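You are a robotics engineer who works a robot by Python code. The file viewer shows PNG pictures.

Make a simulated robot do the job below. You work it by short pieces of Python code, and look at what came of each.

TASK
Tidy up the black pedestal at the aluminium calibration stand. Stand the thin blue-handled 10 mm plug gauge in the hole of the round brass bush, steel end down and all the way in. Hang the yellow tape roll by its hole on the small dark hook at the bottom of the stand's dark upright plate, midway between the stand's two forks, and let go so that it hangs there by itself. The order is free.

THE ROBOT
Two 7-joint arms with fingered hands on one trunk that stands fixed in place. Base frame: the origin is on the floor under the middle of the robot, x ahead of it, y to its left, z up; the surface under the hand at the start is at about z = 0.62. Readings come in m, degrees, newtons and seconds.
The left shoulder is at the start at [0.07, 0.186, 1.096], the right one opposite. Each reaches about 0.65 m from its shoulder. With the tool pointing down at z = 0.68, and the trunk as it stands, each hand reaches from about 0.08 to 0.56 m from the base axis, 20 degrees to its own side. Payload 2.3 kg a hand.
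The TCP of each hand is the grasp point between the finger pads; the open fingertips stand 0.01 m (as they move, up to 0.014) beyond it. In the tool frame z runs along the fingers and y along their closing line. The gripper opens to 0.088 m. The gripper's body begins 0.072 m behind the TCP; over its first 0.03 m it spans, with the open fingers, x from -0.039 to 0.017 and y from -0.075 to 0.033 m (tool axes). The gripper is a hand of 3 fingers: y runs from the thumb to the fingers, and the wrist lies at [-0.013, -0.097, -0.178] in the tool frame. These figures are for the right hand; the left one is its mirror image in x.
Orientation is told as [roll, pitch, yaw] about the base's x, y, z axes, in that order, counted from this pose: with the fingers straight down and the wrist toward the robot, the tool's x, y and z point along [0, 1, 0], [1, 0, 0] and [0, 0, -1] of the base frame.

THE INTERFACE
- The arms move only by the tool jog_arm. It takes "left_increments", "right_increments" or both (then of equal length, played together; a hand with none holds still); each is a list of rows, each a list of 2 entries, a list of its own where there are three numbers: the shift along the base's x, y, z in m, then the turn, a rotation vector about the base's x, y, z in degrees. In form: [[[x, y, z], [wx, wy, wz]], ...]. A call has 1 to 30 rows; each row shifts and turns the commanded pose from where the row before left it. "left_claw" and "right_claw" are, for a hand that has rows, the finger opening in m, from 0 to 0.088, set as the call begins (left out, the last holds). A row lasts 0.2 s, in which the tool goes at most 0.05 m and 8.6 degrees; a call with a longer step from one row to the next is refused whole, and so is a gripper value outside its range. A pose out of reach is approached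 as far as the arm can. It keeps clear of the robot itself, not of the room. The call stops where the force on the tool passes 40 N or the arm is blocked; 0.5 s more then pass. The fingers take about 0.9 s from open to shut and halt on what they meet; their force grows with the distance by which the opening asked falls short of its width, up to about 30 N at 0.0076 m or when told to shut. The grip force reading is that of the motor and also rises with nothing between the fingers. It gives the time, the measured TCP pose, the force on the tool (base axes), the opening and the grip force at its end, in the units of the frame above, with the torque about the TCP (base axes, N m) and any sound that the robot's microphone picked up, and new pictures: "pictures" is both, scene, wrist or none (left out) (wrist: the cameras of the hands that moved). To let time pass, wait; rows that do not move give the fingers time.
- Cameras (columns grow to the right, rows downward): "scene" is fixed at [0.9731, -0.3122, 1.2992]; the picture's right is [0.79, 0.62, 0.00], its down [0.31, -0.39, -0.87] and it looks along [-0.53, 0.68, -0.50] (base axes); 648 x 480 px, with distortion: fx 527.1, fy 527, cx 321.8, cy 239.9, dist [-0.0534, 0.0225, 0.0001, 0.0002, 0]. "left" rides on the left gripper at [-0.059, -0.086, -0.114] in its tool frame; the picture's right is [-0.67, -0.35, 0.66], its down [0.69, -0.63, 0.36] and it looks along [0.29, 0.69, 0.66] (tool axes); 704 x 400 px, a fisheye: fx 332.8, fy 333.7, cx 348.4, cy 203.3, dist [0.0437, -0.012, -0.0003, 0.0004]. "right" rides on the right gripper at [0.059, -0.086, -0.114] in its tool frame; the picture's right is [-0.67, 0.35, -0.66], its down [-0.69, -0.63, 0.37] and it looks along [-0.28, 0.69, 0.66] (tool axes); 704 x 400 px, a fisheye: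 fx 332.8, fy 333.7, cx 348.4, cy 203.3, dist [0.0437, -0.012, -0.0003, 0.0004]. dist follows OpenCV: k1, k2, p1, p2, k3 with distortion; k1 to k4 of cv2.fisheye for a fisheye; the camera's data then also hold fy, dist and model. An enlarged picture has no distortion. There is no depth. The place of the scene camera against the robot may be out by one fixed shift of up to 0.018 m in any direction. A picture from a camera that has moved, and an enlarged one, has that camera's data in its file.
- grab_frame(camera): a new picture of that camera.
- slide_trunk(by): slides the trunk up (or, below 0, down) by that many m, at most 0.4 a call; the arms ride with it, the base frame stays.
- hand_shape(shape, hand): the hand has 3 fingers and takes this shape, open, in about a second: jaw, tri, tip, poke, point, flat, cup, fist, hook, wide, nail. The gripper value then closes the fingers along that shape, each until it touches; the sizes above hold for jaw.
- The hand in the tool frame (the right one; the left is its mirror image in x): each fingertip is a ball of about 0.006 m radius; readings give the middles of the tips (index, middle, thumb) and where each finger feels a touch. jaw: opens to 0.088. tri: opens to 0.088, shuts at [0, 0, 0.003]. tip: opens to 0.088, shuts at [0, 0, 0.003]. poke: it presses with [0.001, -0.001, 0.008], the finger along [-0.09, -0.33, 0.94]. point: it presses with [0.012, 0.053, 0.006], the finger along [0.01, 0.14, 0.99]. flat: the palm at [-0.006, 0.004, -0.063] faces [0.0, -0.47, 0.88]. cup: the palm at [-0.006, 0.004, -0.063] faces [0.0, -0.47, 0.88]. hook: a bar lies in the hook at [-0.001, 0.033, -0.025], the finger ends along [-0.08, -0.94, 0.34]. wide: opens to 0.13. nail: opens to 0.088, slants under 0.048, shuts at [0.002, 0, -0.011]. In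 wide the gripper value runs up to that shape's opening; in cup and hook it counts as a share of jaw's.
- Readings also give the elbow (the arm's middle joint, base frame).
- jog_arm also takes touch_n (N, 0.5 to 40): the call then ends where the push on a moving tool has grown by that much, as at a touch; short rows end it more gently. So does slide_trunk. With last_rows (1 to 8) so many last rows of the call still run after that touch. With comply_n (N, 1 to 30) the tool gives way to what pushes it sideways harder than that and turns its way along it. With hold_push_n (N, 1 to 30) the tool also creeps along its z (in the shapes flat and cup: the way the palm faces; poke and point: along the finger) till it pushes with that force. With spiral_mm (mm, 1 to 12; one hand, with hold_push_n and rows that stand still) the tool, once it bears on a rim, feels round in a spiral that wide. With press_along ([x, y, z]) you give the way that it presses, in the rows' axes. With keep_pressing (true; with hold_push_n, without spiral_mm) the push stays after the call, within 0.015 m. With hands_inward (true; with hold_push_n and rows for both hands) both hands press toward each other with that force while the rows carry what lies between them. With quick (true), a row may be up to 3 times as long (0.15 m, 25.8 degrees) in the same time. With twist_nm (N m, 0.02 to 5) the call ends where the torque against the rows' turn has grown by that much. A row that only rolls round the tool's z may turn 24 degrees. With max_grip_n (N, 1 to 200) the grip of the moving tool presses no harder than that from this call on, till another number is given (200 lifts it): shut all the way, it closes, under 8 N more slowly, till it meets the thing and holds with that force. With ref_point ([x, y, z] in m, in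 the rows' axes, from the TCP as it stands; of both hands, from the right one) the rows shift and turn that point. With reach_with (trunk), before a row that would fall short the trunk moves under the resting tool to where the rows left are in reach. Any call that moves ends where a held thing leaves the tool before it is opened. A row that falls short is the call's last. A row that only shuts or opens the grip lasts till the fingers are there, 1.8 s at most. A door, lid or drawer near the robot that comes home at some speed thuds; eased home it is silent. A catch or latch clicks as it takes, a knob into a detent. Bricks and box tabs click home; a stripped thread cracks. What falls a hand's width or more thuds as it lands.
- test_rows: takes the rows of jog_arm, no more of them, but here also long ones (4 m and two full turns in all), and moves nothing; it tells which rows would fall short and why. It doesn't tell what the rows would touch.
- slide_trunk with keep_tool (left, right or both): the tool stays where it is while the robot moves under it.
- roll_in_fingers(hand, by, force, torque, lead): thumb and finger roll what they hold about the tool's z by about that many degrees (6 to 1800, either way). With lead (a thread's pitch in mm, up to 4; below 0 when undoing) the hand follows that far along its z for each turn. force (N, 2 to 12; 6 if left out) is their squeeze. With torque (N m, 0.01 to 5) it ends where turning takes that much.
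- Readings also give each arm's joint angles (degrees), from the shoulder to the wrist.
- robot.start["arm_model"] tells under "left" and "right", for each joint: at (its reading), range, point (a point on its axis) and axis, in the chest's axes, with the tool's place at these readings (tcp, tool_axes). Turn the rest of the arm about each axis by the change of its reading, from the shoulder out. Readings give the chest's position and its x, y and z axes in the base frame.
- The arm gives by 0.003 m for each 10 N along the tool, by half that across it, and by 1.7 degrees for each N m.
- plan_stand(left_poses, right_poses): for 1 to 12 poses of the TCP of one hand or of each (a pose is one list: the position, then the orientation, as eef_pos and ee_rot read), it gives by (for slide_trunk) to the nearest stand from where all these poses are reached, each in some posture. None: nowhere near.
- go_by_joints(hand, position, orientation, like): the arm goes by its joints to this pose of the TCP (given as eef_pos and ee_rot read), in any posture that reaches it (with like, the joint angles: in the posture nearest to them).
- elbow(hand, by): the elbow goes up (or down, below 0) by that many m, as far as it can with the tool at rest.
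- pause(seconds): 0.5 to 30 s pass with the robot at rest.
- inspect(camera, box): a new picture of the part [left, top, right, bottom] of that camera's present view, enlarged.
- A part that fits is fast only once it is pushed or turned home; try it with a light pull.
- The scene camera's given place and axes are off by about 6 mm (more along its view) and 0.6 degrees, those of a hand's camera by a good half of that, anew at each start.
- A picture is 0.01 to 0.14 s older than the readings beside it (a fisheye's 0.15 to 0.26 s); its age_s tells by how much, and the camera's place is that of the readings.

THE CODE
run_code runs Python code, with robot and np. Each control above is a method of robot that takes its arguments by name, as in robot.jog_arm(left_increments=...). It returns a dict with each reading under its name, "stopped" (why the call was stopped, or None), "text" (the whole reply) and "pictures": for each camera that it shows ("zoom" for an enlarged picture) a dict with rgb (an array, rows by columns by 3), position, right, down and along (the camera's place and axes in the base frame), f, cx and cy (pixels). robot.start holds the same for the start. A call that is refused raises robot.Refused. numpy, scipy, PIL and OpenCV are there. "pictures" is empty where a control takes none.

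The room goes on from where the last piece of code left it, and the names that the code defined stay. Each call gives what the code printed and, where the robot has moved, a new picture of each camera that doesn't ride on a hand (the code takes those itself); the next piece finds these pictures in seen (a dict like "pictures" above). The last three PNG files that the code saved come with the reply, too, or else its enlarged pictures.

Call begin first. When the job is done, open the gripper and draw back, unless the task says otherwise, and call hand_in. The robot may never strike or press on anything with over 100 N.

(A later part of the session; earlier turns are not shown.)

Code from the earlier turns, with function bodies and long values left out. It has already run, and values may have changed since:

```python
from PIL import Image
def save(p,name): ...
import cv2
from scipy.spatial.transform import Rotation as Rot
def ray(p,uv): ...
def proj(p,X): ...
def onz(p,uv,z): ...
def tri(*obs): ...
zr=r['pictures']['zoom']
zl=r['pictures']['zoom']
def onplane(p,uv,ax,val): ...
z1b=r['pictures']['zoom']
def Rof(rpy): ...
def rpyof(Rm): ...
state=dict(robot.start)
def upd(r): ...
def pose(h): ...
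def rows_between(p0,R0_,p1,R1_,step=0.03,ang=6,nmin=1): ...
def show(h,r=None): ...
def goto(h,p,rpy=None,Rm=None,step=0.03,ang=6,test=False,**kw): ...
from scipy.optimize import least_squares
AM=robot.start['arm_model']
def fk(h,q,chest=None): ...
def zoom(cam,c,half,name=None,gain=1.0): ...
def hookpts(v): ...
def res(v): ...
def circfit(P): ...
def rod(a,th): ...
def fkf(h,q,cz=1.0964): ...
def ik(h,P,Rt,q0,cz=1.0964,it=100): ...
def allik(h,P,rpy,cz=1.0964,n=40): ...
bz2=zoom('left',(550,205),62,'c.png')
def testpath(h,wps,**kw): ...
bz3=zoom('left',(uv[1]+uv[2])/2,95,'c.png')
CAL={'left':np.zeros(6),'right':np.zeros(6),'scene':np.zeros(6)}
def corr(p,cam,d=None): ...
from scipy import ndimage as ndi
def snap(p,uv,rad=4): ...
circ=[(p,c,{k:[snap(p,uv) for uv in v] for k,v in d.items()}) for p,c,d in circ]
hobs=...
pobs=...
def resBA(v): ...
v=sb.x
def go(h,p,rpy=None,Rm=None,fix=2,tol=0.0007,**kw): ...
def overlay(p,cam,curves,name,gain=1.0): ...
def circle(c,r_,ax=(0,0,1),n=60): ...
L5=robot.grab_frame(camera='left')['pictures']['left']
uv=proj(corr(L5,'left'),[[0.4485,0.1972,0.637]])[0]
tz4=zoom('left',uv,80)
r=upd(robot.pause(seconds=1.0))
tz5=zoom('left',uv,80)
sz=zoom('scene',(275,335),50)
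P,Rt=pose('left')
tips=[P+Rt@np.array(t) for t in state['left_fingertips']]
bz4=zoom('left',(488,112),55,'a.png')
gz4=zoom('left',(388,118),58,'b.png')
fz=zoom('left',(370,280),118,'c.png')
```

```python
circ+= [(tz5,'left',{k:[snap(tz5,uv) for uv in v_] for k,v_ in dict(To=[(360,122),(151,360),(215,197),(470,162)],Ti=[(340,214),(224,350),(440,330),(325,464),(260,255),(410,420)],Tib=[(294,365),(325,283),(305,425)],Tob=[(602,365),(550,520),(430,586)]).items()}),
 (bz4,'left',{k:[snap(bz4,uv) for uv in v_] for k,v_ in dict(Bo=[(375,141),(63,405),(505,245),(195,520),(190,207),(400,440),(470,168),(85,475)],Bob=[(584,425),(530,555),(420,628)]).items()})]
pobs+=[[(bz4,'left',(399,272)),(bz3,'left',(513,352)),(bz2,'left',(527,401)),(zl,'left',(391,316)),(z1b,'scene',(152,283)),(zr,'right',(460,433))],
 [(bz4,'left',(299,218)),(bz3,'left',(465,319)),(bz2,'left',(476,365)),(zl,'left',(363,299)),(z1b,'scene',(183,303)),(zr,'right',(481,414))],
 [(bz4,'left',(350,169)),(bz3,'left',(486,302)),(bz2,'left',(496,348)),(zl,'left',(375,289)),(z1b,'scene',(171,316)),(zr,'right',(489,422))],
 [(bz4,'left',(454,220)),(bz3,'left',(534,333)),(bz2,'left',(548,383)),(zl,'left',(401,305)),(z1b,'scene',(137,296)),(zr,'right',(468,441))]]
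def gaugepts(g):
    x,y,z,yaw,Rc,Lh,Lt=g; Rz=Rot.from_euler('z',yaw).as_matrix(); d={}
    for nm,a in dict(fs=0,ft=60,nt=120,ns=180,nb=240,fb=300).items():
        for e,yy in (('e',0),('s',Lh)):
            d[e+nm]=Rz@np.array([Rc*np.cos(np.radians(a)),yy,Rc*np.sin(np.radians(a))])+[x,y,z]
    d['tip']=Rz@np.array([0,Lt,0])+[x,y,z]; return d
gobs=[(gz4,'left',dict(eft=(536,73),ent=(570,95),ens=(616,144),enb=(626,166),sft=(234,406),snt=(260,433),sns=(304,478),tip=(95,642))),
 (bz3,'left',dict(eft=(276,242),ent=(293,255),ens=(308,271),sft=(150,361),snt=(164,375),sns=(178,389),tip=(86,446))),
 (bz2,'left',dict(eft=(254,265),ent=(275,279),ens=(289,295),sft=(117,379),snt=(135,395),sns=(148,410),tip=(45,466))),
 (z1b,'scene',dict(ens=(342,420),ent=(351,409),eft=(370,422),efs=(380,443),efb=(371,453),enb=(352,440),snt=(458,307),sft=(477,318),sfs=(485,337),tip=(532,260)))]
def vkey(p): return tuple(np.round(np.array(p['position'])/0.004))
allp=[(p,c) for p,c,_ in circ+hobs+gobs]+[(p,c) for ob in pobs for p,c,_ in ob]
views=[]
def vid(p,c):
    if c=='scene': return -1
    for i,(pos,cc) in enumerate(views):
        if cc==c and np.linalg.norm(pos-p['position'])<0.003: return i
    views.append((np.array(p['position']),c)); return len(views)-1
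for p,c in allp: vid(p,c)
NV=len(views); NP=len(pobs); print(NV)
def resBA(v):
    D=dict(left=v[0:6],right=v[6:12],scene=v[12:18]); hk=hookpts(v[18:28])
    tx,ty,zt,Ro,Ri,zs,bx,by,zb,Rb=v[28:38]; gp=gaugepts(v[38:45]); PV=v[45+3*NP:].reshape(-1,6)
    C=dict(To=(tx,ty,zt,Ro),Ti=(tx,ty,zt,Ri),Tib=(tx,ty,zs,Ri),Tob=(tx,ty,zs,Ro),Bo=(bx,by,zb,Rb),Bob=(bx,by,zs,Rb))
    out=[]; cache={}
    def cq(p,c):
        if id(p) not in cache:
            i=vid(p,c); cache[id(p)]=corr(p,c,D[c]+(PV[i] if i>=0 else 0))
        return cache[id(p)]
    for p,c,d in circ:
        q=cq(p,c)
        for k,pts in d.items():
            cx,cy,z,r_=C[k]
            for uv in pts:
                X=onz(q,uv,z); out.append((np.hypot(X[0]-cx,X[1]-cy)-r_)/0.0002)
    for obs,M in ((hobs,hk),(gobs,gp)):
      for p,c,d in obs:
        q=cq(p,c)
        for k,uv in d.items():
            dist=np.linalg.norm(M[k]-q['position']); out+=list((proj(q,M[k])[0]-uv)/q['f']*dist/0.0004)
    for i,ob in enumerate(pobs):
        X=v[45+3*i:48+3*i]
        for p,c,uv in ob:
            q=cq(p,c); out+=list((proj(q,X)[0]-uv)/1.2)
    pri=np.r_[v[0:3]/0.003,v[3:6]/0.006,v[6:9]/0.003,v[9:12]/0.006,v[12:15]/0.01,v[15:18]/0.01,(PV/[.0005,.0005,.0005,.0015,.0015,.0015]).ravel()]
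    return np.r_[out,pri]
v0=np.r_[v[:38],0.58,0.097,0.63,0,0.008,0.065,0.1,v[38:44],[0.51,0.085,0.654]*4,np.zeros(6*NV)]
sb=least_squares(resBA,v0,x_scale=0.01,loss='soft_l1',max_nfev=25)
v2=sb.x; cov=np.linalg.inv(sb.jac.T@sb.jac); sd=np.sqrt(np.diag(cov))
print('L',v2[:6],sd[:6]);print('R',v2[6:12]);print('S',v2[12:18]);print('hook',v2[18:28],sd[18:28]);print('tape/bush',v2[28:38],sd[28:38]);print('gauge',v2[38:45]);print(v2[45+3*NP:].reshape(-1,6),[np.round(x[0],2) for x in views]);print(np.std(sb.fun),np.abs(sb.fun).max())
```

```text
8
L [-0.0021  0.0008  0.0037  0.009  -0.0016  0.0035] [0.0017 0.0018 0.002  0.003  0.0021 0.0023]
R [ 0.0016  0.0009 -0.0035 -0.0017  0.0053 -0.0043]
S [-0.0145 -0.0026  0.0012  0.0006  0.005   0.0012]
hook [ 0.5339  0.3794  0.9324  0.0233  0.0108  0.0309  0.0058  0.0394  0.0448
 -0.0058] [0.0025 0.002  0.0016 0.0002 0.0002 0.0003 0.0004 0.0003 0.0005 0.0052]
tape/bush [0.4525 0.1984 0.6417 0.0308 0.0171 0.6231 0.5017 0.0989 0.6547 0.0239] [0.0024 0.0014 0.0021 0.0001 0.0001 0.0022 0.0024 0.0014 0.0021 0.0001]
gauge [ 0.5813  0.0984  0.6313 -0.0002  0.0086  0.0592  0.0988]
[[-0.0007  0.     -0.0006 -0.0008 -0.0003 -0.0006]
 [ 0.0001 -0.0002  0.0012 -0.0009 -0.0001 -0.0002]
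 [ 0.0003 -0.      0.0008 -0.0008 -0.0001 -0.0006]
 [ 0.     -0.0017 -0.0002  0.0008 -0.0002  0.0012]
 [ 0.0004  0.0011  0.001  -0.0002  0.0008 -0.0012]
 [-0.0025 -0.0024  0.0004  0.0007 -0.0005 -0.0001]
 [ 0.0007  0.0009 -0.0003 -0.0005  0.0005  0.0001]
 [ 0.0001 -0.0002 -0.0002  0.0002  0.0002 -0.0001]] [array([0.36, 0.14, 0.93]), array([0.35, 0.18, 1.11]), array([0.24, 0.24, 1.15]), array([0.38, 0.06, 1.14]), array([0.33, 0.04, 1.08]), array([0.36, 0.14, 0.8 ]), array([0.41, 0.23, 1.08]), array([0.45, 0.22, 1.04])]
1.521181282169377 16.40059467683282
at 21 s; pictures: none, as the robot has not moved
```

```python
CAL.update(left=v2[0:6].copy(),right=v2[6:12].copy(),scene=v2[12:18].copy()); HK=v2[18:28].copy(); TB=v2[28:38].copy(); GG=v2[38:45].copy()
def balls(p,cam,h='left'):
    P,Rt=pose(h); q=corr(p,cam); out=[]
    for t in state[h+'_fingertips']:
        c=P+Rt@np.array(t); out.append((circle(c,0.006,c-q['position']),(255,0,0)))
    return out
overlay(fz,'left',balls(fz,'left'),'a.png',1.4)
overlay(sz,'scene',balls(sz,'scene')+[(circle(TB[:3],0.0307),(255,0,0))],'b.png',1.4)
qn=state['left_joint angles']
for rpy in [(0,0,0),(-10,0,0),(10,0,0),(0,0,-20),(0,0,20)]:
  for cz in (1.0964,):
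    for q3 in (10,30,50):
        q0=np.array(qn,float); q0[2]=q3
        AMr=AM['left']['range'][2]; AM['left']['range'][2]=[q3-0.01,q3+0.01]; AM5=AM['left']['range'][4]; AM['left']['range'][4]=[-250,250]
        q,ok=ik('left',np.array([0.45,0.198,0.636]),Rof(rpy),q0,cz); AM['left']['range'][2]=AMr; AM['left']['range'][4]=AM5
        print(rpy,ok,np.round(q),fkf('left',q,cz)[2][3])
```

```text
(0, 0, 0) True [  75.   10.   10.   65. -183.  -25.  169.] [0.2872 0.2227 1.0154]
(0, 0, 0) True [  71.   20.   30.   65. -176.  -25.  141.] [0.2747 0.2566 1.0059]
(0, 0, 0) True [  64.   28.   50.   65. -170.  -27.  116.] [0.2567 0.2801 0.99  ]
(-10, 0, 0) False [  76.   10.   10.   66. -183.  -24.  172.] [0.2891 0.2221 1.0203]
(-10, 0, 0) False [  70.   24.   30.   61. -205.  -19.  172.] [0.2677 0.27   1.0018]
(-10, 0, 0) True [  63.   31.   50.   61. -191.  -15.  140.] [0.2495 0.2907 0.9877]
(10, 0, 0) True [  75.    5.   10.   65. -159.  -30.  145.] [0.2894 0.2021 1.0148]
(10, 0, 0) True [  71.   15.   30.   65. -159.  -35.  123.] [0.2796 0.2375 1.0042]
(10, 0, 0) True [  64.   24.   50.   65. -162.  -38.  105.] [0.2628 0.2626 0.9869]
(0, 0, -20) False [  76.   13.   10.   65. -208.  -24.  172.] [0.2864 0.2335 1.019 ]
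(0, 0, -20) True [  70.   23.   30.   58. -224.  -14.  169.] [0.269  0.2678 1.0026]
(0, 0, -20) True [  63.   30.   50.   58. -196.   -8.  123.] [0.2525 0.2875 0.9896]
(0, 0, 20) True [  75.    4.   10.   64. -149.  -30.  158.] [0.2895 0.2    1.0148]
(0, 0, 20) True [  71.   15.   30.   64. -152.  -36.  139.] [0.2801 0.2351 1.0041]
(0, 0, 20) True [  64.   23.   50.   64. -156.  -41.  123.] [0.2637 0.2602 0.9868]
at 21 s; pictures: a.png, b.png
```

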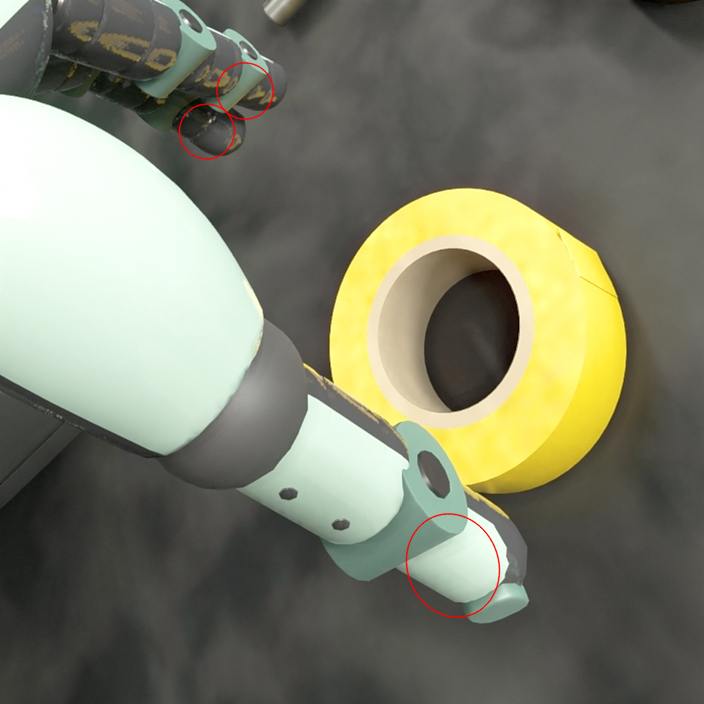

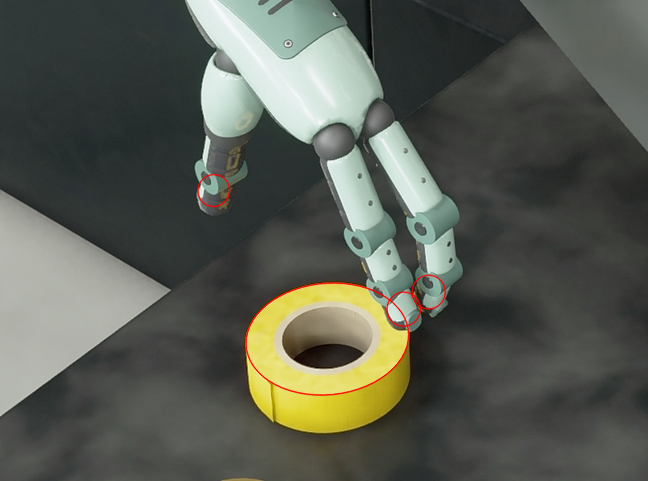

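```python
RO,RI,TH=0.0308,0.0171,0.0187
def edgefit(p,cam,curvefn,x0,scale,iters=(25,12,6,4),name=None,gain=1.0,prior=None):
    q=corr(p,cam); im=np.asarray(p['rgb']).astype(float); ims=ndi.gaussian_filter(im,(1,1,0)); x=np.array(x0,float); H,W=im.shape[:2]
    for rad in iters:
        curves=curvefn(x); T=[];Nn=[];idx=[]
        for ci,(c,test) in enumerate(curves):
            uv=proj(q,c); tg=np.gradient(uv,axis=0); n=np.c_[tg[:,1],-tg[:,0]]; n/=np.linalg.norm(n,axis=1)[:,None]
            if len(c)>20:
                n*=np.sign(((uv-uv.mean(0))*n).sum(1))[:,None]
            ts=np.arange(-rad-3,rad+3.01,0.5)
            for i in range(len(uv)):
                if not(5<uv[i,0]<W-5 and 5<uv[i,1]<H-5): continue
                pr=np.stack([ndi.map_coordinates(ims[...,k],[uv[i,1]+ts*n[i,1],uv[i,0]+ts*n[i,0]],order=1,mode='nearest') for k in range(3)],1)
                a,b=pr[:-12],pr[12:]; sc=test(a,b)*np.linalg.norm(pr[8:-4]-pr[4:-8],axis=1)
                j=np.argmax(sc)
                if sc[j]>6 and 0<j<len(sc)-1: T.append(uv[i]+ts[j+6]*n[i]);Nn.append(n[i]);idx.append((ci,i))
        T=np.array(T);Nn=np.array(Nn)
        def f(xx):
            cs=[proj(q,c) for c,_ in curvefn(xx)]; U=np.array([cs[a][b] for a,b in idx])
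            e=((U-T)*Nn).sum(1)
            return e if prior is None else np.r_[e,prior(xx)]
        s_=least_squares(f,x,x_scale=scale,loss='cauchy',f_scale=max(1,rad/6)); x=s_.x
    if name: overlay(p,cam,[(c,(255,0,0)) for c,_ in curvefn(x)],name,gain)
    e=s_.fun[:len(T)]
    return x,len(T),float(np.median(np.abs(e)))
def isY(c): return (c[:,0]>70)&(c[:,1]>0.75*c[:,0])&(c[:,2]<0.6*c[:,1])
def isB(c): return (c[:,0]>50)&(c[:,0]>=c[:,1])&(c[:,2]>0.6*c[:,0])&(c[:,2]<0.92*c[:,0])
def ringcurves(Pt,Rt):
    # x: face centre (tool frame), tilt about tool x,y (rad), core radius
    def fn(x):
        A=Rt@Rot.from_rotvec([x[3],x[4],0]).as_matrix(); c=Pt+Rt@x[:3]; t=np.linspace(0,2*np.pi,73)[:-1]
        cir=lambda r_,d: c+d*A[:,2]+r_*(np.outer(np.cos(t),A[:,0])+np.outer(np.sin(t),A[:,1]))
        return [(cir(RO,0),lambda a,b:isY(a)&~isY(b)),(cir(RO,TH),lambda a,b:isY(a)&~isY(b)),(cir(x[5],0),lambda a,b:isB(a)&isY(b)),
                (cir(RI,0),lambda a,b:isB(b)&(a.sum(1)<b.sum(1)-20)),(cir(RI,TH),lambda a,b:isB(b)&~isB(a))]
    return fn
r=go('left',[0.4503,0.197,0.668],[0,0,20],fix=1)
r=upd(robot.pause(seconds=0.5))
P,Rt=pose('left'); c0=Rt.T@(np.array([0.450,0.198,0.640])-P)
L6=robot.grab_frame(camera='left')['pictures']['left']
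uv=proj(corr(L6,'left'),[[0.45,0.198,0.632]])[0]
tz6=zoom('left',uv,90)
x,n,e=edgefit(tz6,'left',ringcurves(P,Rt),np.r_[c0,0,0,0.0203],[.001]*3+[.02]*2+[.001],name='a.png'); print(c0,x,n,e,P+Rt@x[:3])
```

```text
left pos [0.4508, 0.1954, 0.6658] rot [0.1, 0.2, 20.5] F [-0.5, -1.1, -0.9] w 0.0876 gf 0.1 elb [0.2621, 0.2786, 1.0076] q [68.5, 28.3, 54.1, 74.6, -154.6, -47.2, 117.8] stop None chest [0.0043, -0.0003, 1.0963]
left pos [0.4502, 0.1974, 0.6687] rot [0.3, -0.2, 20.0] F [-0.3, 0.4, 0.7] w 0.0876 gf 0.1 elb [0.259, 0.2824, 1.0069] q [68.9, 29.1, 53.9, 75.9, -155.6, -47.7, 118.1] stop None chest [0.0042, -0.0002, 1.0963]
[ 0.0006 -0.      0.0287] [ 0.0002  0.0026  0.0293 -0.0042 -0.0056  0.0202] 227 0.040507474971987395 [0.4526 0.1985 0.6394]
at 23 s; pictures: scene, a.png
```

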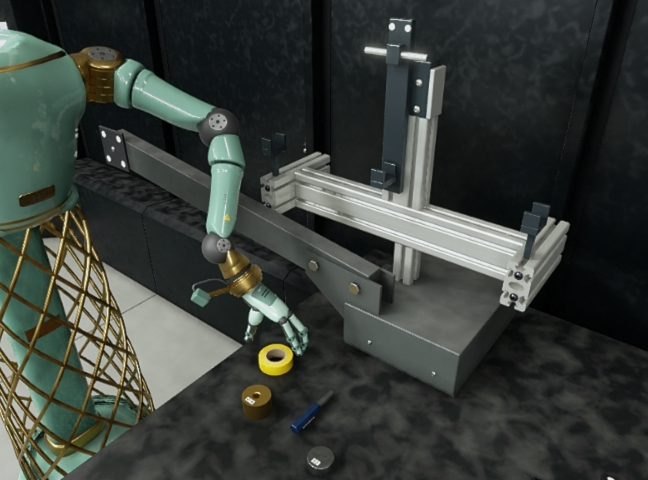

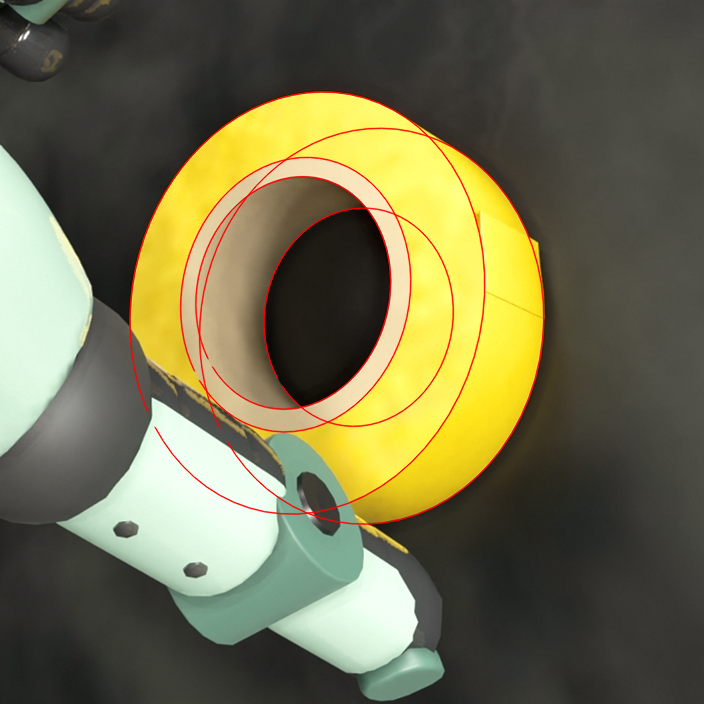

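```python
def rel(h,d,rot=(0,0,0),n=None,step=0.01,**kw):
    d=np.array(d,float); rot=np.array(rot,float)
    n=n or int(max(1,np.ceil(np.linalg.norm(d)/step),np.ceil(np.linalg.norm(rot)/4)))
    r=upd(robot.jog_arm(**{h+'_increments':[[(d/n).tolist(),(rot/n).tolist()]]*n},**kw)); show(h); return r
def grip(h,w,n=6,**kw):
    r=upd(robot.jog_arm(**{h+'_increments':[[[0,0,0],[0,0,0]]]*n,h+'_claw':w},**kw)); show(h); print(state[h+'_fingertips'],[l for l in r['text'].split('\n') if 'touch' in l or 'sound' in l or 'heard' in l]); return r
r=rel('left',Rt@np.array([-0.0008,0.0026,0]),left_claw=0.078,n=4); print(state['left_fingertips'])
r=rel('left',[0,0,-0.031],step=0.005,touch_n=4)
tz7=zoom('left',(390,275),120,'a.png')
```

```text
left pos [0.4539, 0.1968, 0.6688] rot [0.3, -0.2, 19.9] F [0.6, 0.5, 0.6] w 0.0777 gf 0.0 elb [0.2608, 0.2795, 1.0069] q [68.9, 28.5, 53.9, 74.8, -154.9, -47.1, 117.4] stop None chest [0.0043, -0.0003, 1.0963]
[[-0.0041, 0.0444, 0.0029], [0.0098, 0.0443, 0.0028], [0.0005, -0.0446, 0.0037]]
left pos [0.4523, 0.1971, 0.6378] rot [0.2, -0.2, 20.0] F [1.0, 0.3, 0.4] w 0.0777 gf 0.0 elb [0.2575, 0.261, 0.9829] q [62.8, 23.9, 53.9, 63.5, -156.7, -42.0, 119.1] stop None chest [0.0042, -0.0003, 1.0963]
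at 26 s; pictures: scene, a.png
```

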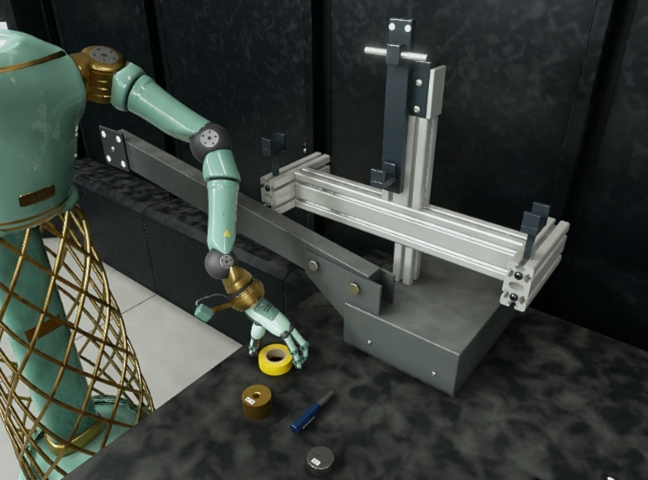

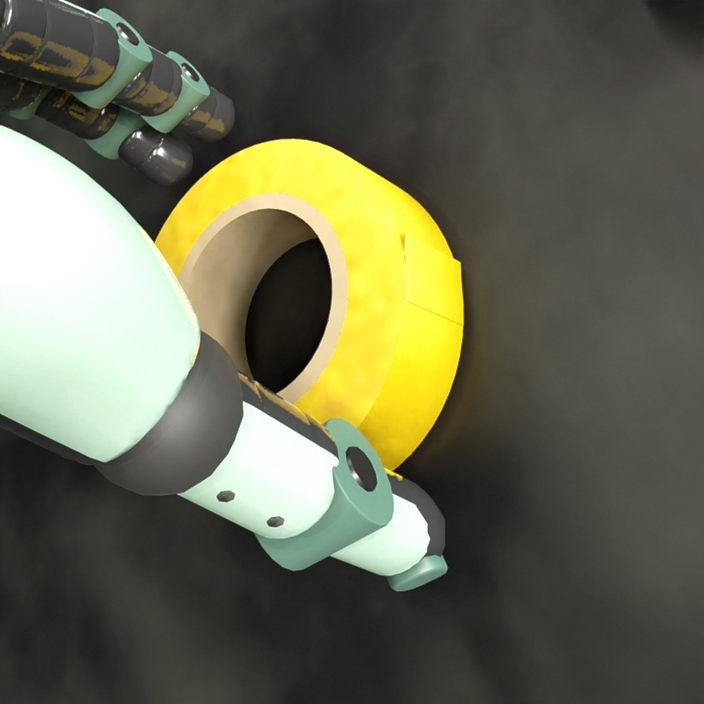

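```python
P,Rt=pose('left')
x,n,e=edgefit(tz7,'left',ringcurves(P,Rt),np.r_[0.001,0,-0.002,0,0,0.0202],[.001]*3+[.02]*2+[.001]); print(x,n,e)
r=rel('left',Rt@np.array([x[0]-0.0017,x[1],0])+[0,0,-0.0035],n=3,touch_n=3)
r=grip('left',0.0,n=8,max_grip_n=12)
print(r['text'])
tz8=zoom('left',(390,275),120)
P,Rt=pose('left')
x,n,e=edgefit(tz8,'left',ringcurves(P,Rt),np.r_[0.001,0,-0.005,0,0,0.0202],[.001]*3+[.02]*2+[.001],name='a.png'); print(x,n,e)
```

```text
[ 0.0016 -0.0011  0.     -0.0065 -0.0102  0.0202] 162 0.0347367039134453
left pos [0.452, 0.1976, 0.6344] rot [0.2, -0.2, 20.0] F [-0.2, 0.1, 0.6] w 0.0777 gf 0.0 elb [0.2572, 0.2603, 0.9809] q [62.0, 23.3, 53.9, 62.3, -157.0, -41.5, 119.4] stop None chest [0.0043, -0.0004, 1.0963]
left pos [0.4521, 0.1976, 0.6344] rot [0.2, -0.2, 20.0] F [-1.2, 0.9, 0.9] w 0.0553 gf 11.9 elb [0.2541, 0.2591, 0.9802] q [62.0, 23.3, 53.9, 62.3, -157.0, -41.5, 119.4] stop None chest [0.0043, -0.0003, 1.0963]
[[-0.0043, 0.0314, 0.0031], [0.0088, 0.0328, 0.0028], [0.0003, -0.0344, 0.0031]] ['left_touch: [[-0.0051, 0.0278, 0.0033], [0.009, 0.0289, 0.0028], [-0.0014, -0.0313, 0.003]]']
clock: 30.6
left_eef_pos: [0.4521, 0.1976, 0.6344]
left_ee_rot: [0.2, -0.2, 20.0]
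left_wrist_force: [-1.2, 0.9, 0.9]
left_mean force: [-0.03, -0.01, -0.03]
left_torque: [0.01, 0.0, -0.03]
left_gripper_width: 0.0553
left_finger_force: 11.9
left_shape: jaw
left_fingertips: [[-0.0043, 0.0314, 0.0031], [0.0088, 0.0328, 0.0028], [0.0003, -0.0344, 0.0031]]
left_touch: [[-0.0051, 0.0278, 0.0033], [0.009, 0.0289, 0.0028], [-0.0014, -0.0313, 0.003]]
left_joint angles: [62.0, 23.3, 53.9, 62.3, -157.0, -41.5, 119.4]
left_elbow: [0.2541, 0.2591, 0.9802]
right_eef_pos: [0.3991, -0.1991, 1.0488]
right_ee_rot: [0.2, -0.2, 0.2]
right_wrist_force: [0.5, 0.0, -0.1]
right_mean force: [-0.08, -0.04, -0.01]
right_torque: [0.02, 0.01, -0.03]
right_gripper_width: 0.0876
right_finger_force: 0.0
right_shape: jaw
right_fingertips: [[0.0045, 0.0489, 0.0023], [-0.009, 0.0498, 0.0028], [0.0012, -0.0503, 0.0014]]
right_joint angles: [155.7, 54.3, 45.9, 119.5, 94.9, 64.5, -122.3]
right_elbow: [0.146, -0.3615, 1.2243]
left joints allow a turn about the tool's z of: [10.0, -40.0]
trunk travel left (down, up): [-0.654, 0.186]
chest position: [0.0043, -0.0003, 1.0963]
chest axes: [[1.0, 0.0, -0.0046], [0.0, 1.0, 0.0005], [0.0046, -0.0005, 1.0]]
[ 0.0004  0.0005 -0.0059 -0.0044 -0.0024  0.0202] 159 0.08407878180945377
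at 31 s; pictures: scene, a.png
```

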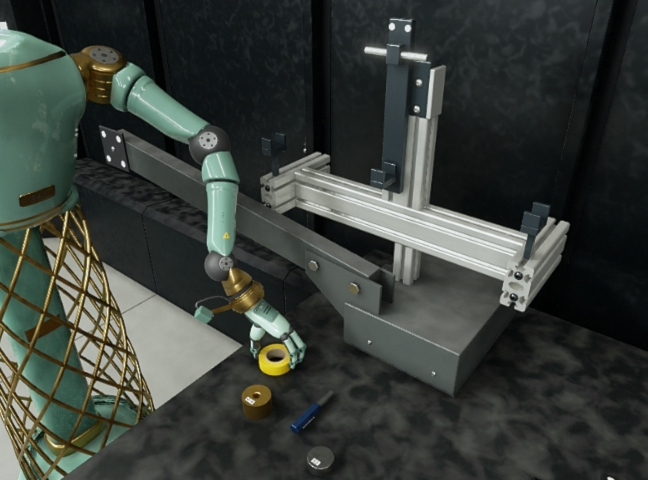

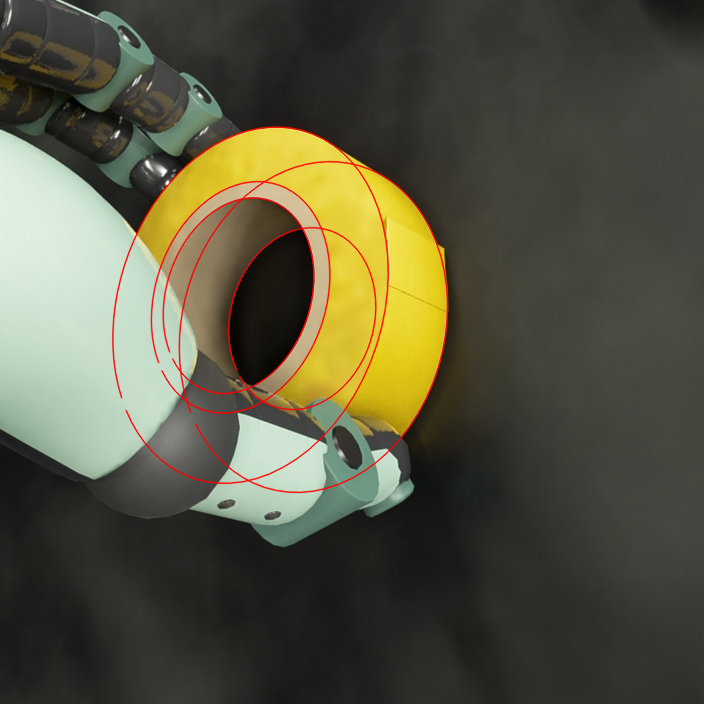

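```python
r=rel('left',[0,0,0.05],step=0.01)
testpath('left',[((0.45,0.2,0.85),(10,0,15)),((0.50,0.28,0.98),(25,0,5)),((0.534,0.34,1.0),(30,0,0)),((0.534,0.385,0.95),(30,0,0)),((0.534,0.40,0.93),(80,0,0))])
tz9=zoom('left',(390,275),120)
P,Rt=pose('left')
XR,n,e=edgefit(tz9,'left',ringcurves(P,Rt),x,[.001]*3+[.02]*2+[.001],name='a.png'); print(XR,n,e)
```

```text
left pos [0.4509, 0.1968, 0.6856] rot [0.2, -0.2, 20.0] F [-0.3, 0.2, -1.0] w 0.0553 gf 11.9 elb [0.2614, 0.2875, 1.0221] q [72.5, 30.9, 53.1, 80.9, -154.0, -49.8, 117.5] stop None chest [0.0044, -0.0002, 1.0963]
12 every row is in reach
left fingertips at the last pose, as now bent (base frame): [[0.568, 0.403, 0.923], [0.569, 0.405, 0.937], [0.501, 0.404, 0.928]]
[ 0.0023  0.0002 -0.0053 -0.0057 -0.0047  0.0202] 156 0.06522249252188658
at 32 s; pictures: scene, a.png
```

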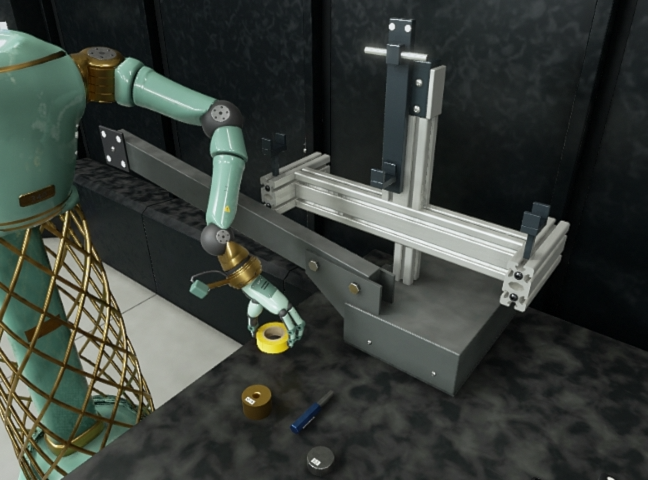

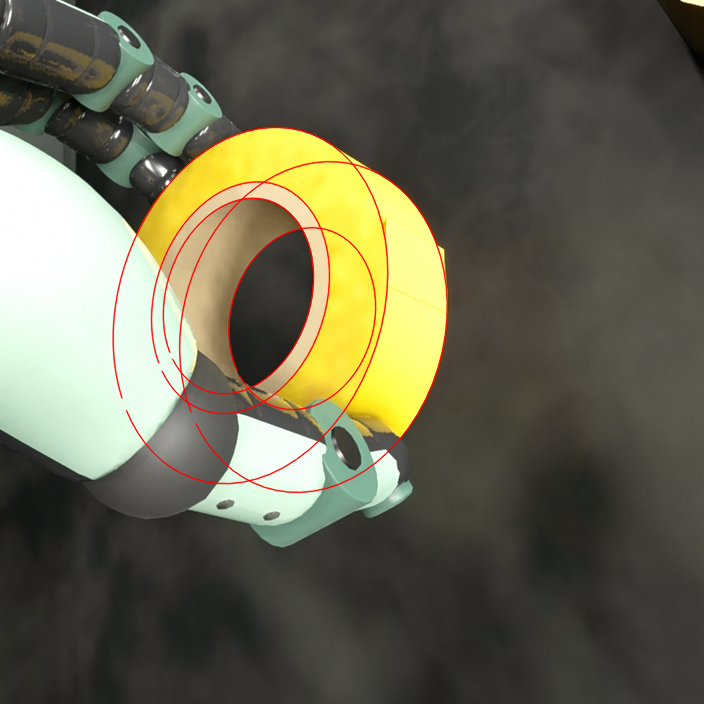

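```python
r=goto('left',[0.45,0.2,0.85],[10,0,15])
r=goto('left',[0.50,0.28,0.98],[25,0,5])
r=goto('left',[0.534,0.335,1.0],[30,0,0])
for i in range(3):
    r=upd(robot.pause(seconds=0.5)); show('left')
    g=robot.grab_frame(camera='left'); Lp=g['pictures']['left']; P,Rt=pose('left')
    print(Rt.T@(Lp['position']-P),Rt.T@Lp['right'],Rt.T@Lp['down'],Rt.T@Lp['along'])
print(g.keys()); save(Lp,'a.png')
```

```text
left pos [0.4525, 0.2003, 0.8139] rot [7.7, 0.0, 15.6] F [1.0, 1.6, 0.3] w 0.0208 gf 0.0 elb [0.2623, 0.3107, 1.1071] q [97.9, 38.3, 52.9, 104.6, -134.8, -65.0, 99.3] stop stopped in row 6 (left hand): the held thing left the tool; the commanded pose is now the measured one chest [0.006, -0.0006, 1.0964]
left pos [0.499, 0.2824, 0.9784] rot [24.7, 0.0, 4.8] F [-0.1, -0.1, -0.3] w 0.0001 gf 11.9 elb [0.2267, 0.33, 1.1851] q [122.1, 43.2, 55.1, 92.8, -112.2, -70.3, 49.6] stop None chest [0.0053, -0.0001, 1.098]
left pos [0.5342, 0.3302, 1.0011] rot [30.2, -0.3, 0.3] F [-0.2, 0.0, -0.6] w 0.0001 gf 12.1 elb [0.2318, 0.3268, 1.1804] q [121.3, 42.0, 53.6, 76.9, -109.5, -62.5, 30.2] stop None chest [0.0055, 0.0, 1.0979]
left pos [0.5342, 0.3303, 1.0011] rot [30.1, -0.5, 0.1] F [0.5, 0.4, 0.4] w 0.0001 gf 11.9 elb [0.2318, 0.3268, 1.1804] q [121.3, 42.0, 53.6, 76.9, -109.4, -62.5, 30.2] stop None chest [0.0055, 0.0, 1.0979]
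[-0.0587 -0.0853 -0.1127] [-0.6683 -0.3508  0.6561] [ 0.6871 -0.629   0.3635] [0.2851 0.6938 0.6614]
left pos [0.5342, 0.3302, 1.0011] rot [30.1, -0.5, 0.1] F [0.5, 0.3, -0.7] w 0.0001 gf 12.2 elb [0.2318, 0.3268, 1.1804] q [121.3, 42.0, 53.6, 76.9, -109.4, -62.5, 30.2] stop None chest [0.0055, 0.0, 1.0979]
[-0.0586 -0.0853 -0.1126] [-0.6683 -0.3508  0.6561] [ 0.6871 -0.629   0.3635] [0.2851 0.6938 0.6614]
left pos [0.5342, 0.3302, 1.0011] rot [30.1, -0.5, 0.1] F [0.3, -0.2, 0.2] w 0.0001 gf 12.1 elb [0.2318, 0.3268, 1.1804] q [121.2, 42.0, 53.6, 76.9, -109.4, -62.5, 30.2] stop None chest [0.0055, 0.0, 1.0979]
[-0.0586 -0.0853 -0.1126] [-0.6682 -0.3508  0.656 ] [ 0.6871 -0.629   0.3635] [0.2851 0.6938 0.6614]
dict_keys(['stopped', 'text', 'taken', 'pictures'])
at 40 s; pictures: scene, a.png
```

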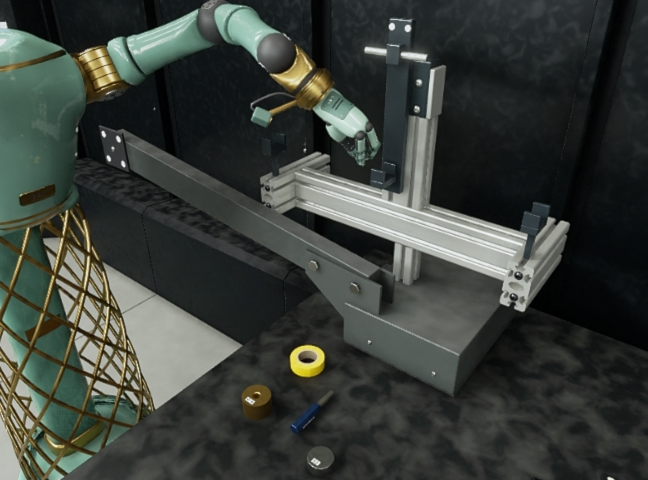

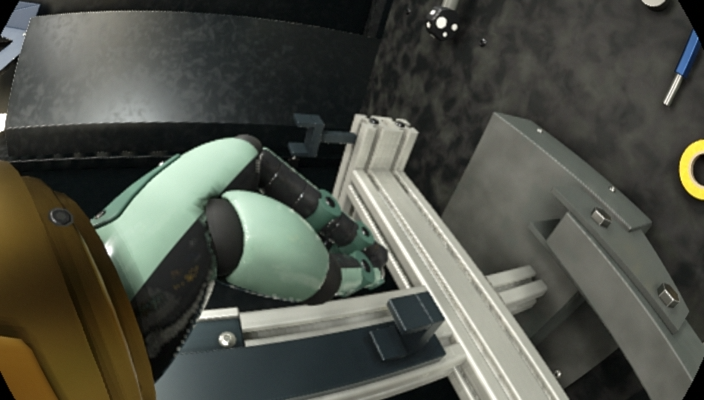

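```python
class Stop(Exception): pass
_goto=goto
def goto(h,p,rpy=None,Rm=None,okstop=False,**kw):
    r=_goto(h,p,rpy=rpy,Rm=Rm,**kw)
    if not kw.get('test') and r['stopped'] and not okstop:
        print(r['text']); raise Stop(r['stopped'])
    return r
def settle(h='left',t=0.5):
    r=upd(robot.pause(seconds=t)); return r
z1c=robot.inspect(camera='scene',box=[232,335,340,440])['pictures']['zoom']
a=np.asarray(z1b['rgb']);b=np.asarray(z1c['rgb'])
Image.fromarray(np.hstack([b,(a//2+b//2)])).save('a.png')
z1d=zoom('scene',(308,362),32,'b.png')
hz5=zoom('left',(408,325),50,'c.png',1.8)
print(onz(corr(seen['scene'],'scene'),(308,355),0.6417))
```

```text
[0.4985 0.2354 0.6417]
at 43 s; pictures: a.png, b.png, c.png
```

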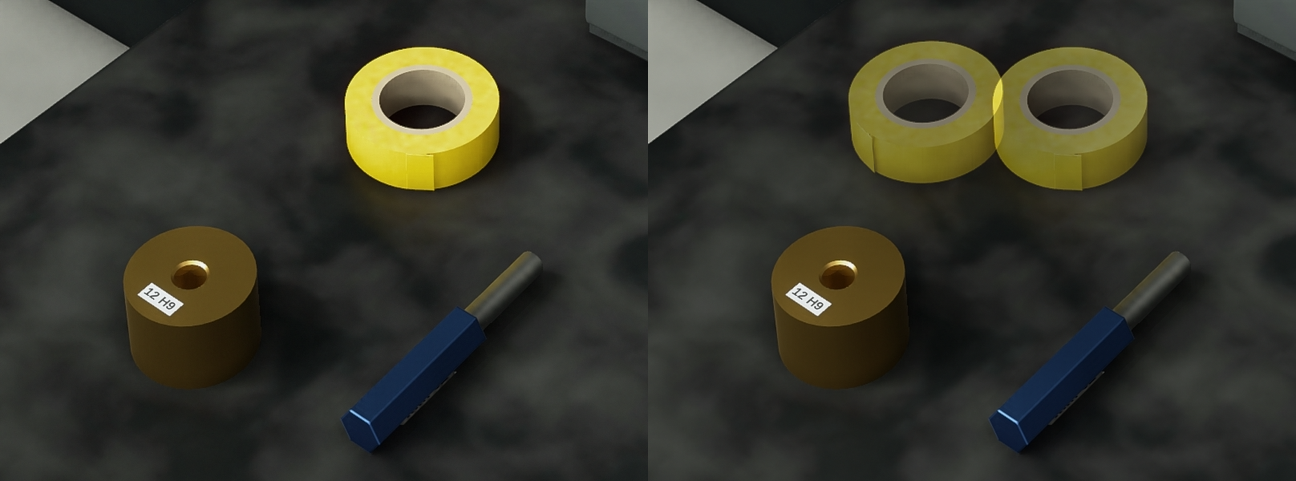

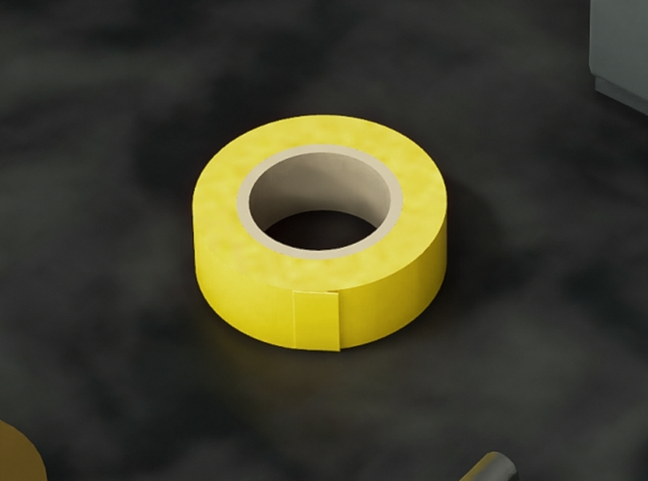

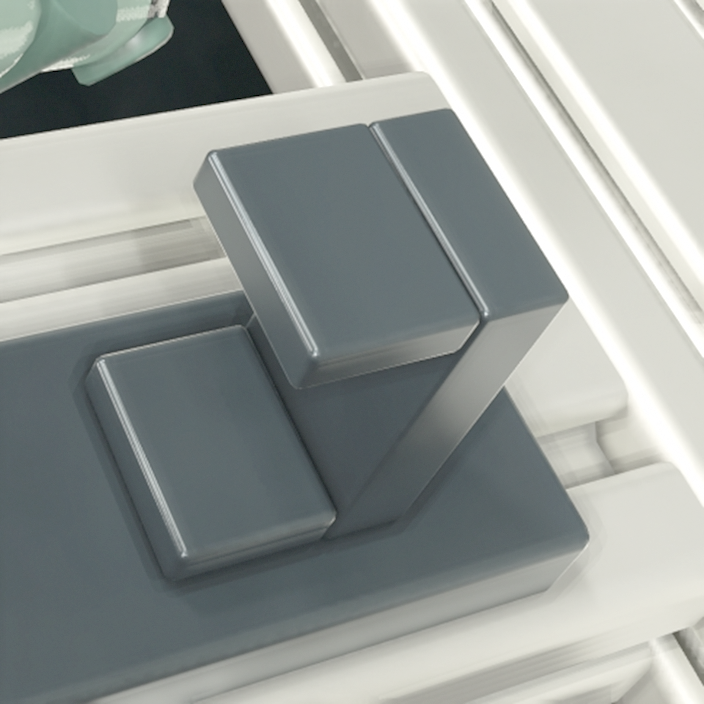

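```python
r=goto('left',[0.50,0.26,0.96],[20,0,10],left_claw=0.08)
r=goto('left',[0.497,0.225,0.82],[5,0,20])
r=upd(robot.slide_trunk(by=-0.04)); show('left')
testpath('left',[((0.4985,0.235,0.67),(0,0,20)),((0.4985,0.235,0.633),(0,0,20))])
r=goto('left',[0.4985,0.234,0.67],[0,0,20],step=0.02)
settle(); show('left')
def toolpose(p):
    # tool pose that belongs to a left-hand picture
    B=np.array([p['right'],p['down'],p['along']]).T; Rt=B@np.linalg.inv(MB); u,_,vt=np.linalg.svd(Rt); Rt=u@vt
    return np.array(p['position'])-Rt@MP,Rt
MP=np.array([-0.059,-0.086,-0.114]); MB=np.array([[-0.6694,-0.3503,0.6551],[0.6861,-0.6295,0.3646],[0.2847,0.6936,0.6617]]).T
Lp=robot.grab_frame(camera='left')['pictures']['left']
uv=proj(corr(Lp,'left'),[[0.4985,0.235,0.632]])[0]
tz=zoom('left',uv,90); P,Rt=toolpose(tz); print(P,rpyof(Rt))
c0=Rt.T@(np.array([0.4985,0.2354,0.640])-P)
x,n,e=edgefit(tz,'left',ringcurves(P,Rt),np.r_[c0,0,0,0.0202],[.001]*3+[.02]*2+[.001],name='a.png'); print(c0,x,n,e,P+Rt@x[:3])
```

```text
left pos [0.5015, 0.2622, 0.9619] rot [20.2, 0.2, 10.0] F [0.3, 0.5, -0.8] w 0.0804 gf 0.1 elb [0.2413, 0.3134, 1.1774] q [119.8, 39.3, 54.7, 90.5, -109.9, -69.9, 57.7] stop None chest [0.0055, 0.0004, 1.0954]
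left pos [0.4974, 0.2253, 0.8173] rot [4.8, -0.1, 20.0] F [-0.6, -0.6, -0.1] w 0.0803 gf 0.0 elb [0.2644, 0.3089, 1.1089] q [98.2, 36.7, 52.1, 89.4, -127.2, -55.5, 92.4] stop None chest [0.0048, -0.001, 1.0951]
left pos [0.4962, 0.2246, 0.7781] rot [4.8, -0.1, 20.0] F [0.7, -0.6, -0.3] w 0.0803 gf 0.0 elb [0.2661, 0.3117, 1.0659] q [96.9, 37.3, 54.0, 89.1, -127.9, -56.2, 91.6] stop None chest [0.005, 0.0004, 1.0568]
3 every row is in reach
left fingertips at the last pose, as now bent (base frame): [[0.541, 0.246, 0.629], [0.539, 0.26, 0.63], [0.456, 0.22, 0.631]]
left pos [0.4992, 0.2354, 0.6686] rot [0.1, 0.0, 20.1] F [-0.3, 0.1, 0.4] w 0.0803 gf 0.0 elb [0.2682, 0.291, 0.9967] q [76.9, 31.1, 52.7, 67.8, -140.4, -38.0, 102.1] stop None chest [0.0054, 0.0004, 1.0568]
left pos [0.4994, 0.2355, 0.6691] rot [0.1, 0.0, 20.1] F [0.3, -0.1, -0.7] w 0.0803 gf 0.2 elb [0.2682, 0.291, 0.9967] q [76.9, 31.1, 52.7, 67.8, -140.4, -38.0, 102.1] stop None chest [0.0053, 0.0004, 1.0568]
[0.4999 0.2339 0.6681] [ 0.2302 -0.1151 20.1687]
[ 0.0018 -0.0009  0.0281] [-0.0022 -0.0014  0.0291 -0.0055 -0.0028  0.0202] 231 0.11743383631829273 [0.4994 0.2315 0.639 ]
at 51 s; pictures: scene, a.png
```

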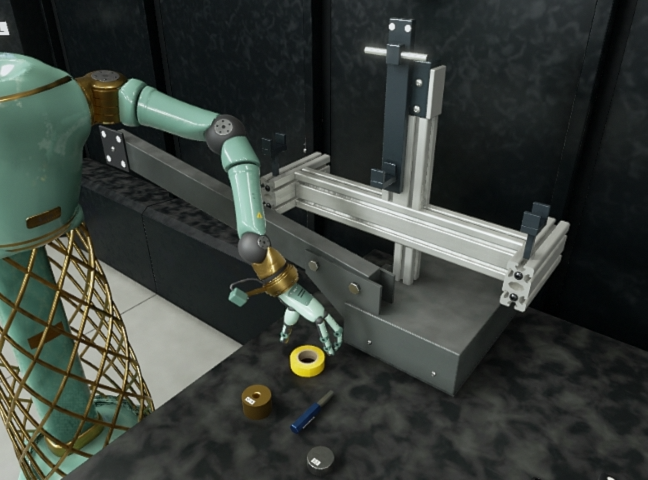

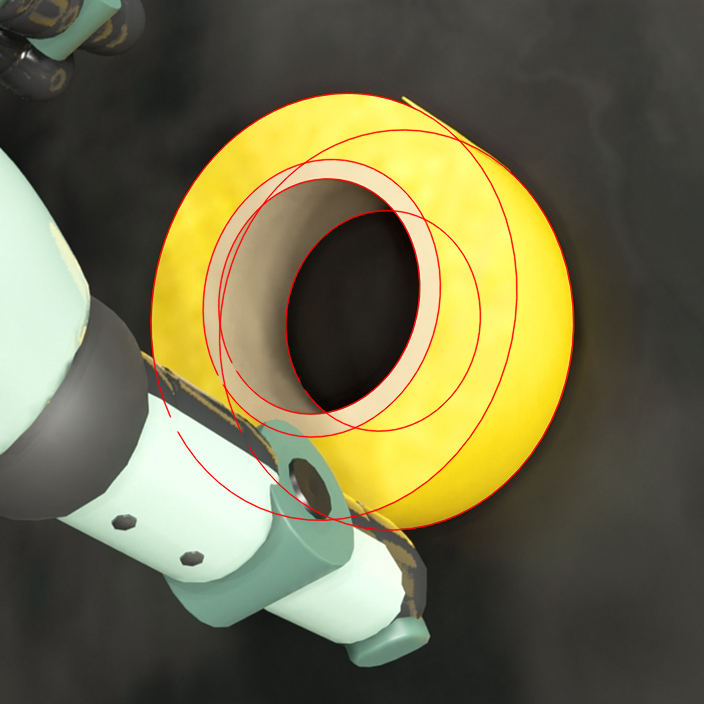

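```python
def inhand(x0,name=None,p=None):
    p=p or zoom('left',(390,275),120); P,Rt=toolpose(p)
    x,n,e=edgefit(p,'left',ringcurves(P,Rt),x0,[.001]*3+[.02]*2+[.001],name=name); print('ring mm',np.round(x[:3]*1000,2),'tilt deg',np.round(np.degrees(x[3:5]),2),n,round(e,2)); return x
for p in (tz8,tz9): inhand(XR,p=p)
r=rel('left',Rt@np.array([x[0]-0.0012,x[1]+0.0005,0])+[0,0,-0.025],step=0.005,touch_n=4)
x=inhand(np.r_[0.001,0,0.004,0,0,0.0202])
r=rel('left',Rt@np.array([x[0]-0.0012,x[1]+0.0005,0])+[0,0,-(x[2]+0.0068)],step=0.003,touch_n=3)
x=inhand(np.r_[0.001,0,-0.006,0,0,0.0202],'a.png')
```

```text
ring mm [ 2.06 -0.82 -6.31] tilt deg [-0.13 -0.11] 159 0.03
ring mm [ 2.18 -0.77 -6.19] tilt deg [-0.24 -0.35] 156 0.06
left pos [0.5, 0.2317, 0.6448] rot [0.1, 0.0, 20.1] F [0.1, 0.1, 0.4] w 0.0803 gf 0.1 elb [0.2662, 0.2731, 0.9761] q [71.7, 27.0, 52.8, 59.4, -141.1, -34.5, 103.1] stop None chest [0.0053, 0.0003, 1.0568]
ring mm [ 0.5  -0.79  4.02] tilt deg [-0.31 -0.23] 176 0.02
left pos [0.4998, 0.2311, 0.634] rot [0.1, 0.0, 20.1] F [0.0, 0.3, 0.2] w 0.0803 gf 0.0 elb [0.2646, 0.2679, 0.9651] q [69.4, 25.2, 52.8, 55.4, -141.2, -32.6, 103.3] stop None chest [0.0052, 0.0003, 1.0568]
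ring mm [ 0.95 -0.41 -6.57] tilt deg [-0.26 -0.23] 162 0.03
at 55 s; pictures: scene, a.png
```

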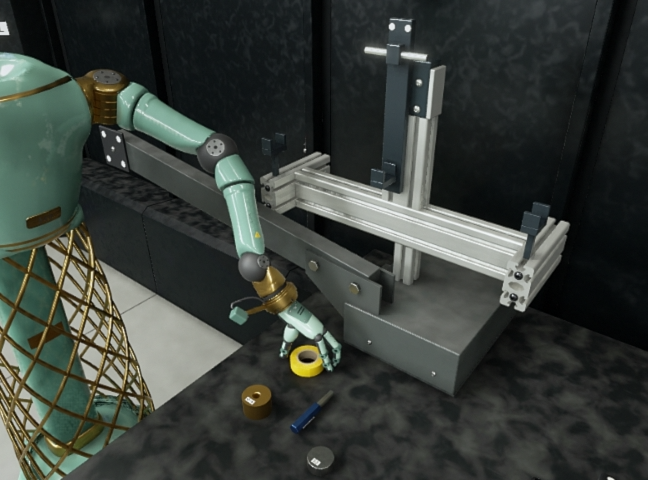

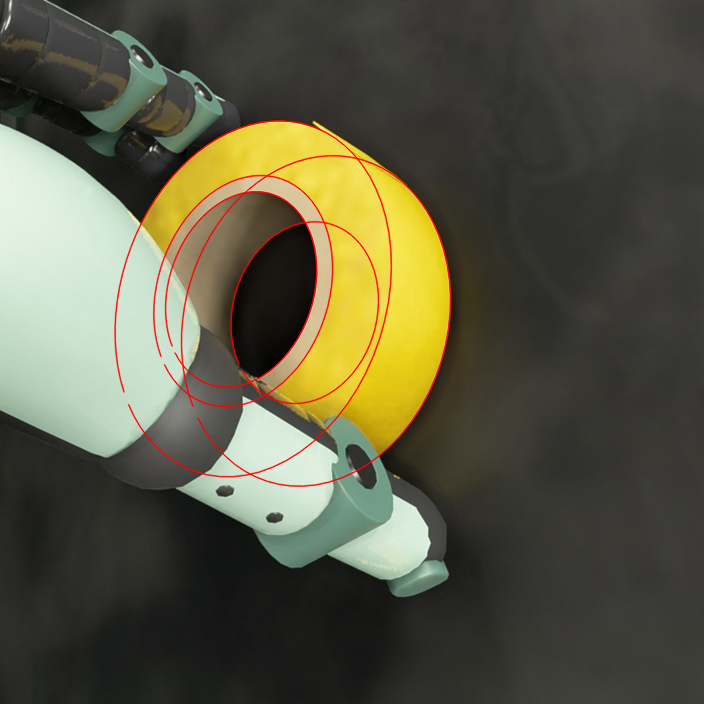

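```python
r=rel('left',[0,0,-0.001],touch_n=3)
r=grip('left',0.0,n=8,max_grip_n=18)
x=inhand(x)
r=rel('left',[0,0,0.015],step=0.005); x=inhand(x)
for i in range(2):
    settle(t=3); x=inhand(x)
rows=[[[0,0,0.02],[2,0,-1]],[[0,0,-0.02],[-2,0,1]],[[0,-0.02,0],[0,0,0]],[[0,0.02,0],[0,0,0]],[[-0.02,0,0],[0,0,0]],[[0.02,0,0],[0,0,0]]]*2
r=upd(robot.jog_arm(left_increments=rows)); show('left'); x=inhand(x,'a.png'); print(state['left_fingertips'],state.get('left_touch'))
```

```text
left pos [0.5016, 0.2309, 0.6331] rot [0.1, -0.1, 20.1] F [0.4, 0.0, -0.7] w 0.0803 gf 0.1 elb [0.2642, 0.2652, 0.9665] q [69.3, 24.9, 52.8, 55.0, -141.0, -32.5, 103.2] stop None chest [0.0052, 0.0002, 1.0568]
left pos [0.5015, 0.2309, 0.633] rot [0.1, 0.0, 20.1] F [0.6, -0.8, 0.5] w 0.0556 gf 18.2 elb [0.2642, 0.2652, 0.9665] q [69.2, 24.9, 52.8, 55.0, -141.0, -32.5, 103.2] stop None chest [0.0052, 0.0003, 1.0568]
[[-0.0049, 0.035, 0.005], [0.0097, 0.035, 0.0029], [-0.0009, -0.0313, 0.0024]] ['left_touch: [[-0.0034, 0.0322, 0.005], [0.009, 0.0321, 0.0036], [0.0, -0.0272, 0.0031]]']
ring mm [ 1.31  2.93 -7.25] tilt deg [ 0.11 -0.59] 160 0.03
left pos [0.4997, 0.2316, 0.6476] rot [0.1, 0.0, 20.1] F [-0.3, 0.1, -0.2] w 0.0556 gf 18.3 elb [0.2657, 0.2741, 0.9803] q [72.4, 27.5, 52.5, 60.9, -141.4, -35.0, 103.7] stop None chest [0.0053, 0.0003, 1.0568]
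ring mm [ 1.87  3.12 -7.06] tilt deg [ 0.08 -1.54] 158 0.02
ring mm [ 1.88  3.08 -7.13] tilt deg [ 0.13 -1.56] 157 0.04
ring mm [ 1.9   3.11 -7.08] tilt deg [ 0.11 -1.57] 156 0.05
left pos [0.5005, 0.2308, 0.6475] rot [0.0, 0.5, 19.9] F [0.3, 0.2, -0.2] w 0.0552 gf 17.9 elb [0.2677, 0.2757, 0.9769] q [72.3, 27.5, 53.3, 60.2, -140.0, -34.7, 101.6] stop None chest [0.005, -0.0011, 1.0572]
ring mm [ 1.91  2.99 -7.07] tilt deg [ 0.06 -1.65] 159 0.04
[[-0.0037, 0.0351, 0.0048], [0.0091, 0.0358, 0.0031], [0.0007, -0.0315, 0.0031]] [[-0.0038, 0.0324, 0.0054], [0.009, 0.0321, 0.0027], [0.0001, -0.0273, 0.0031]]
at 68 s; pictures: scene, a.png
```

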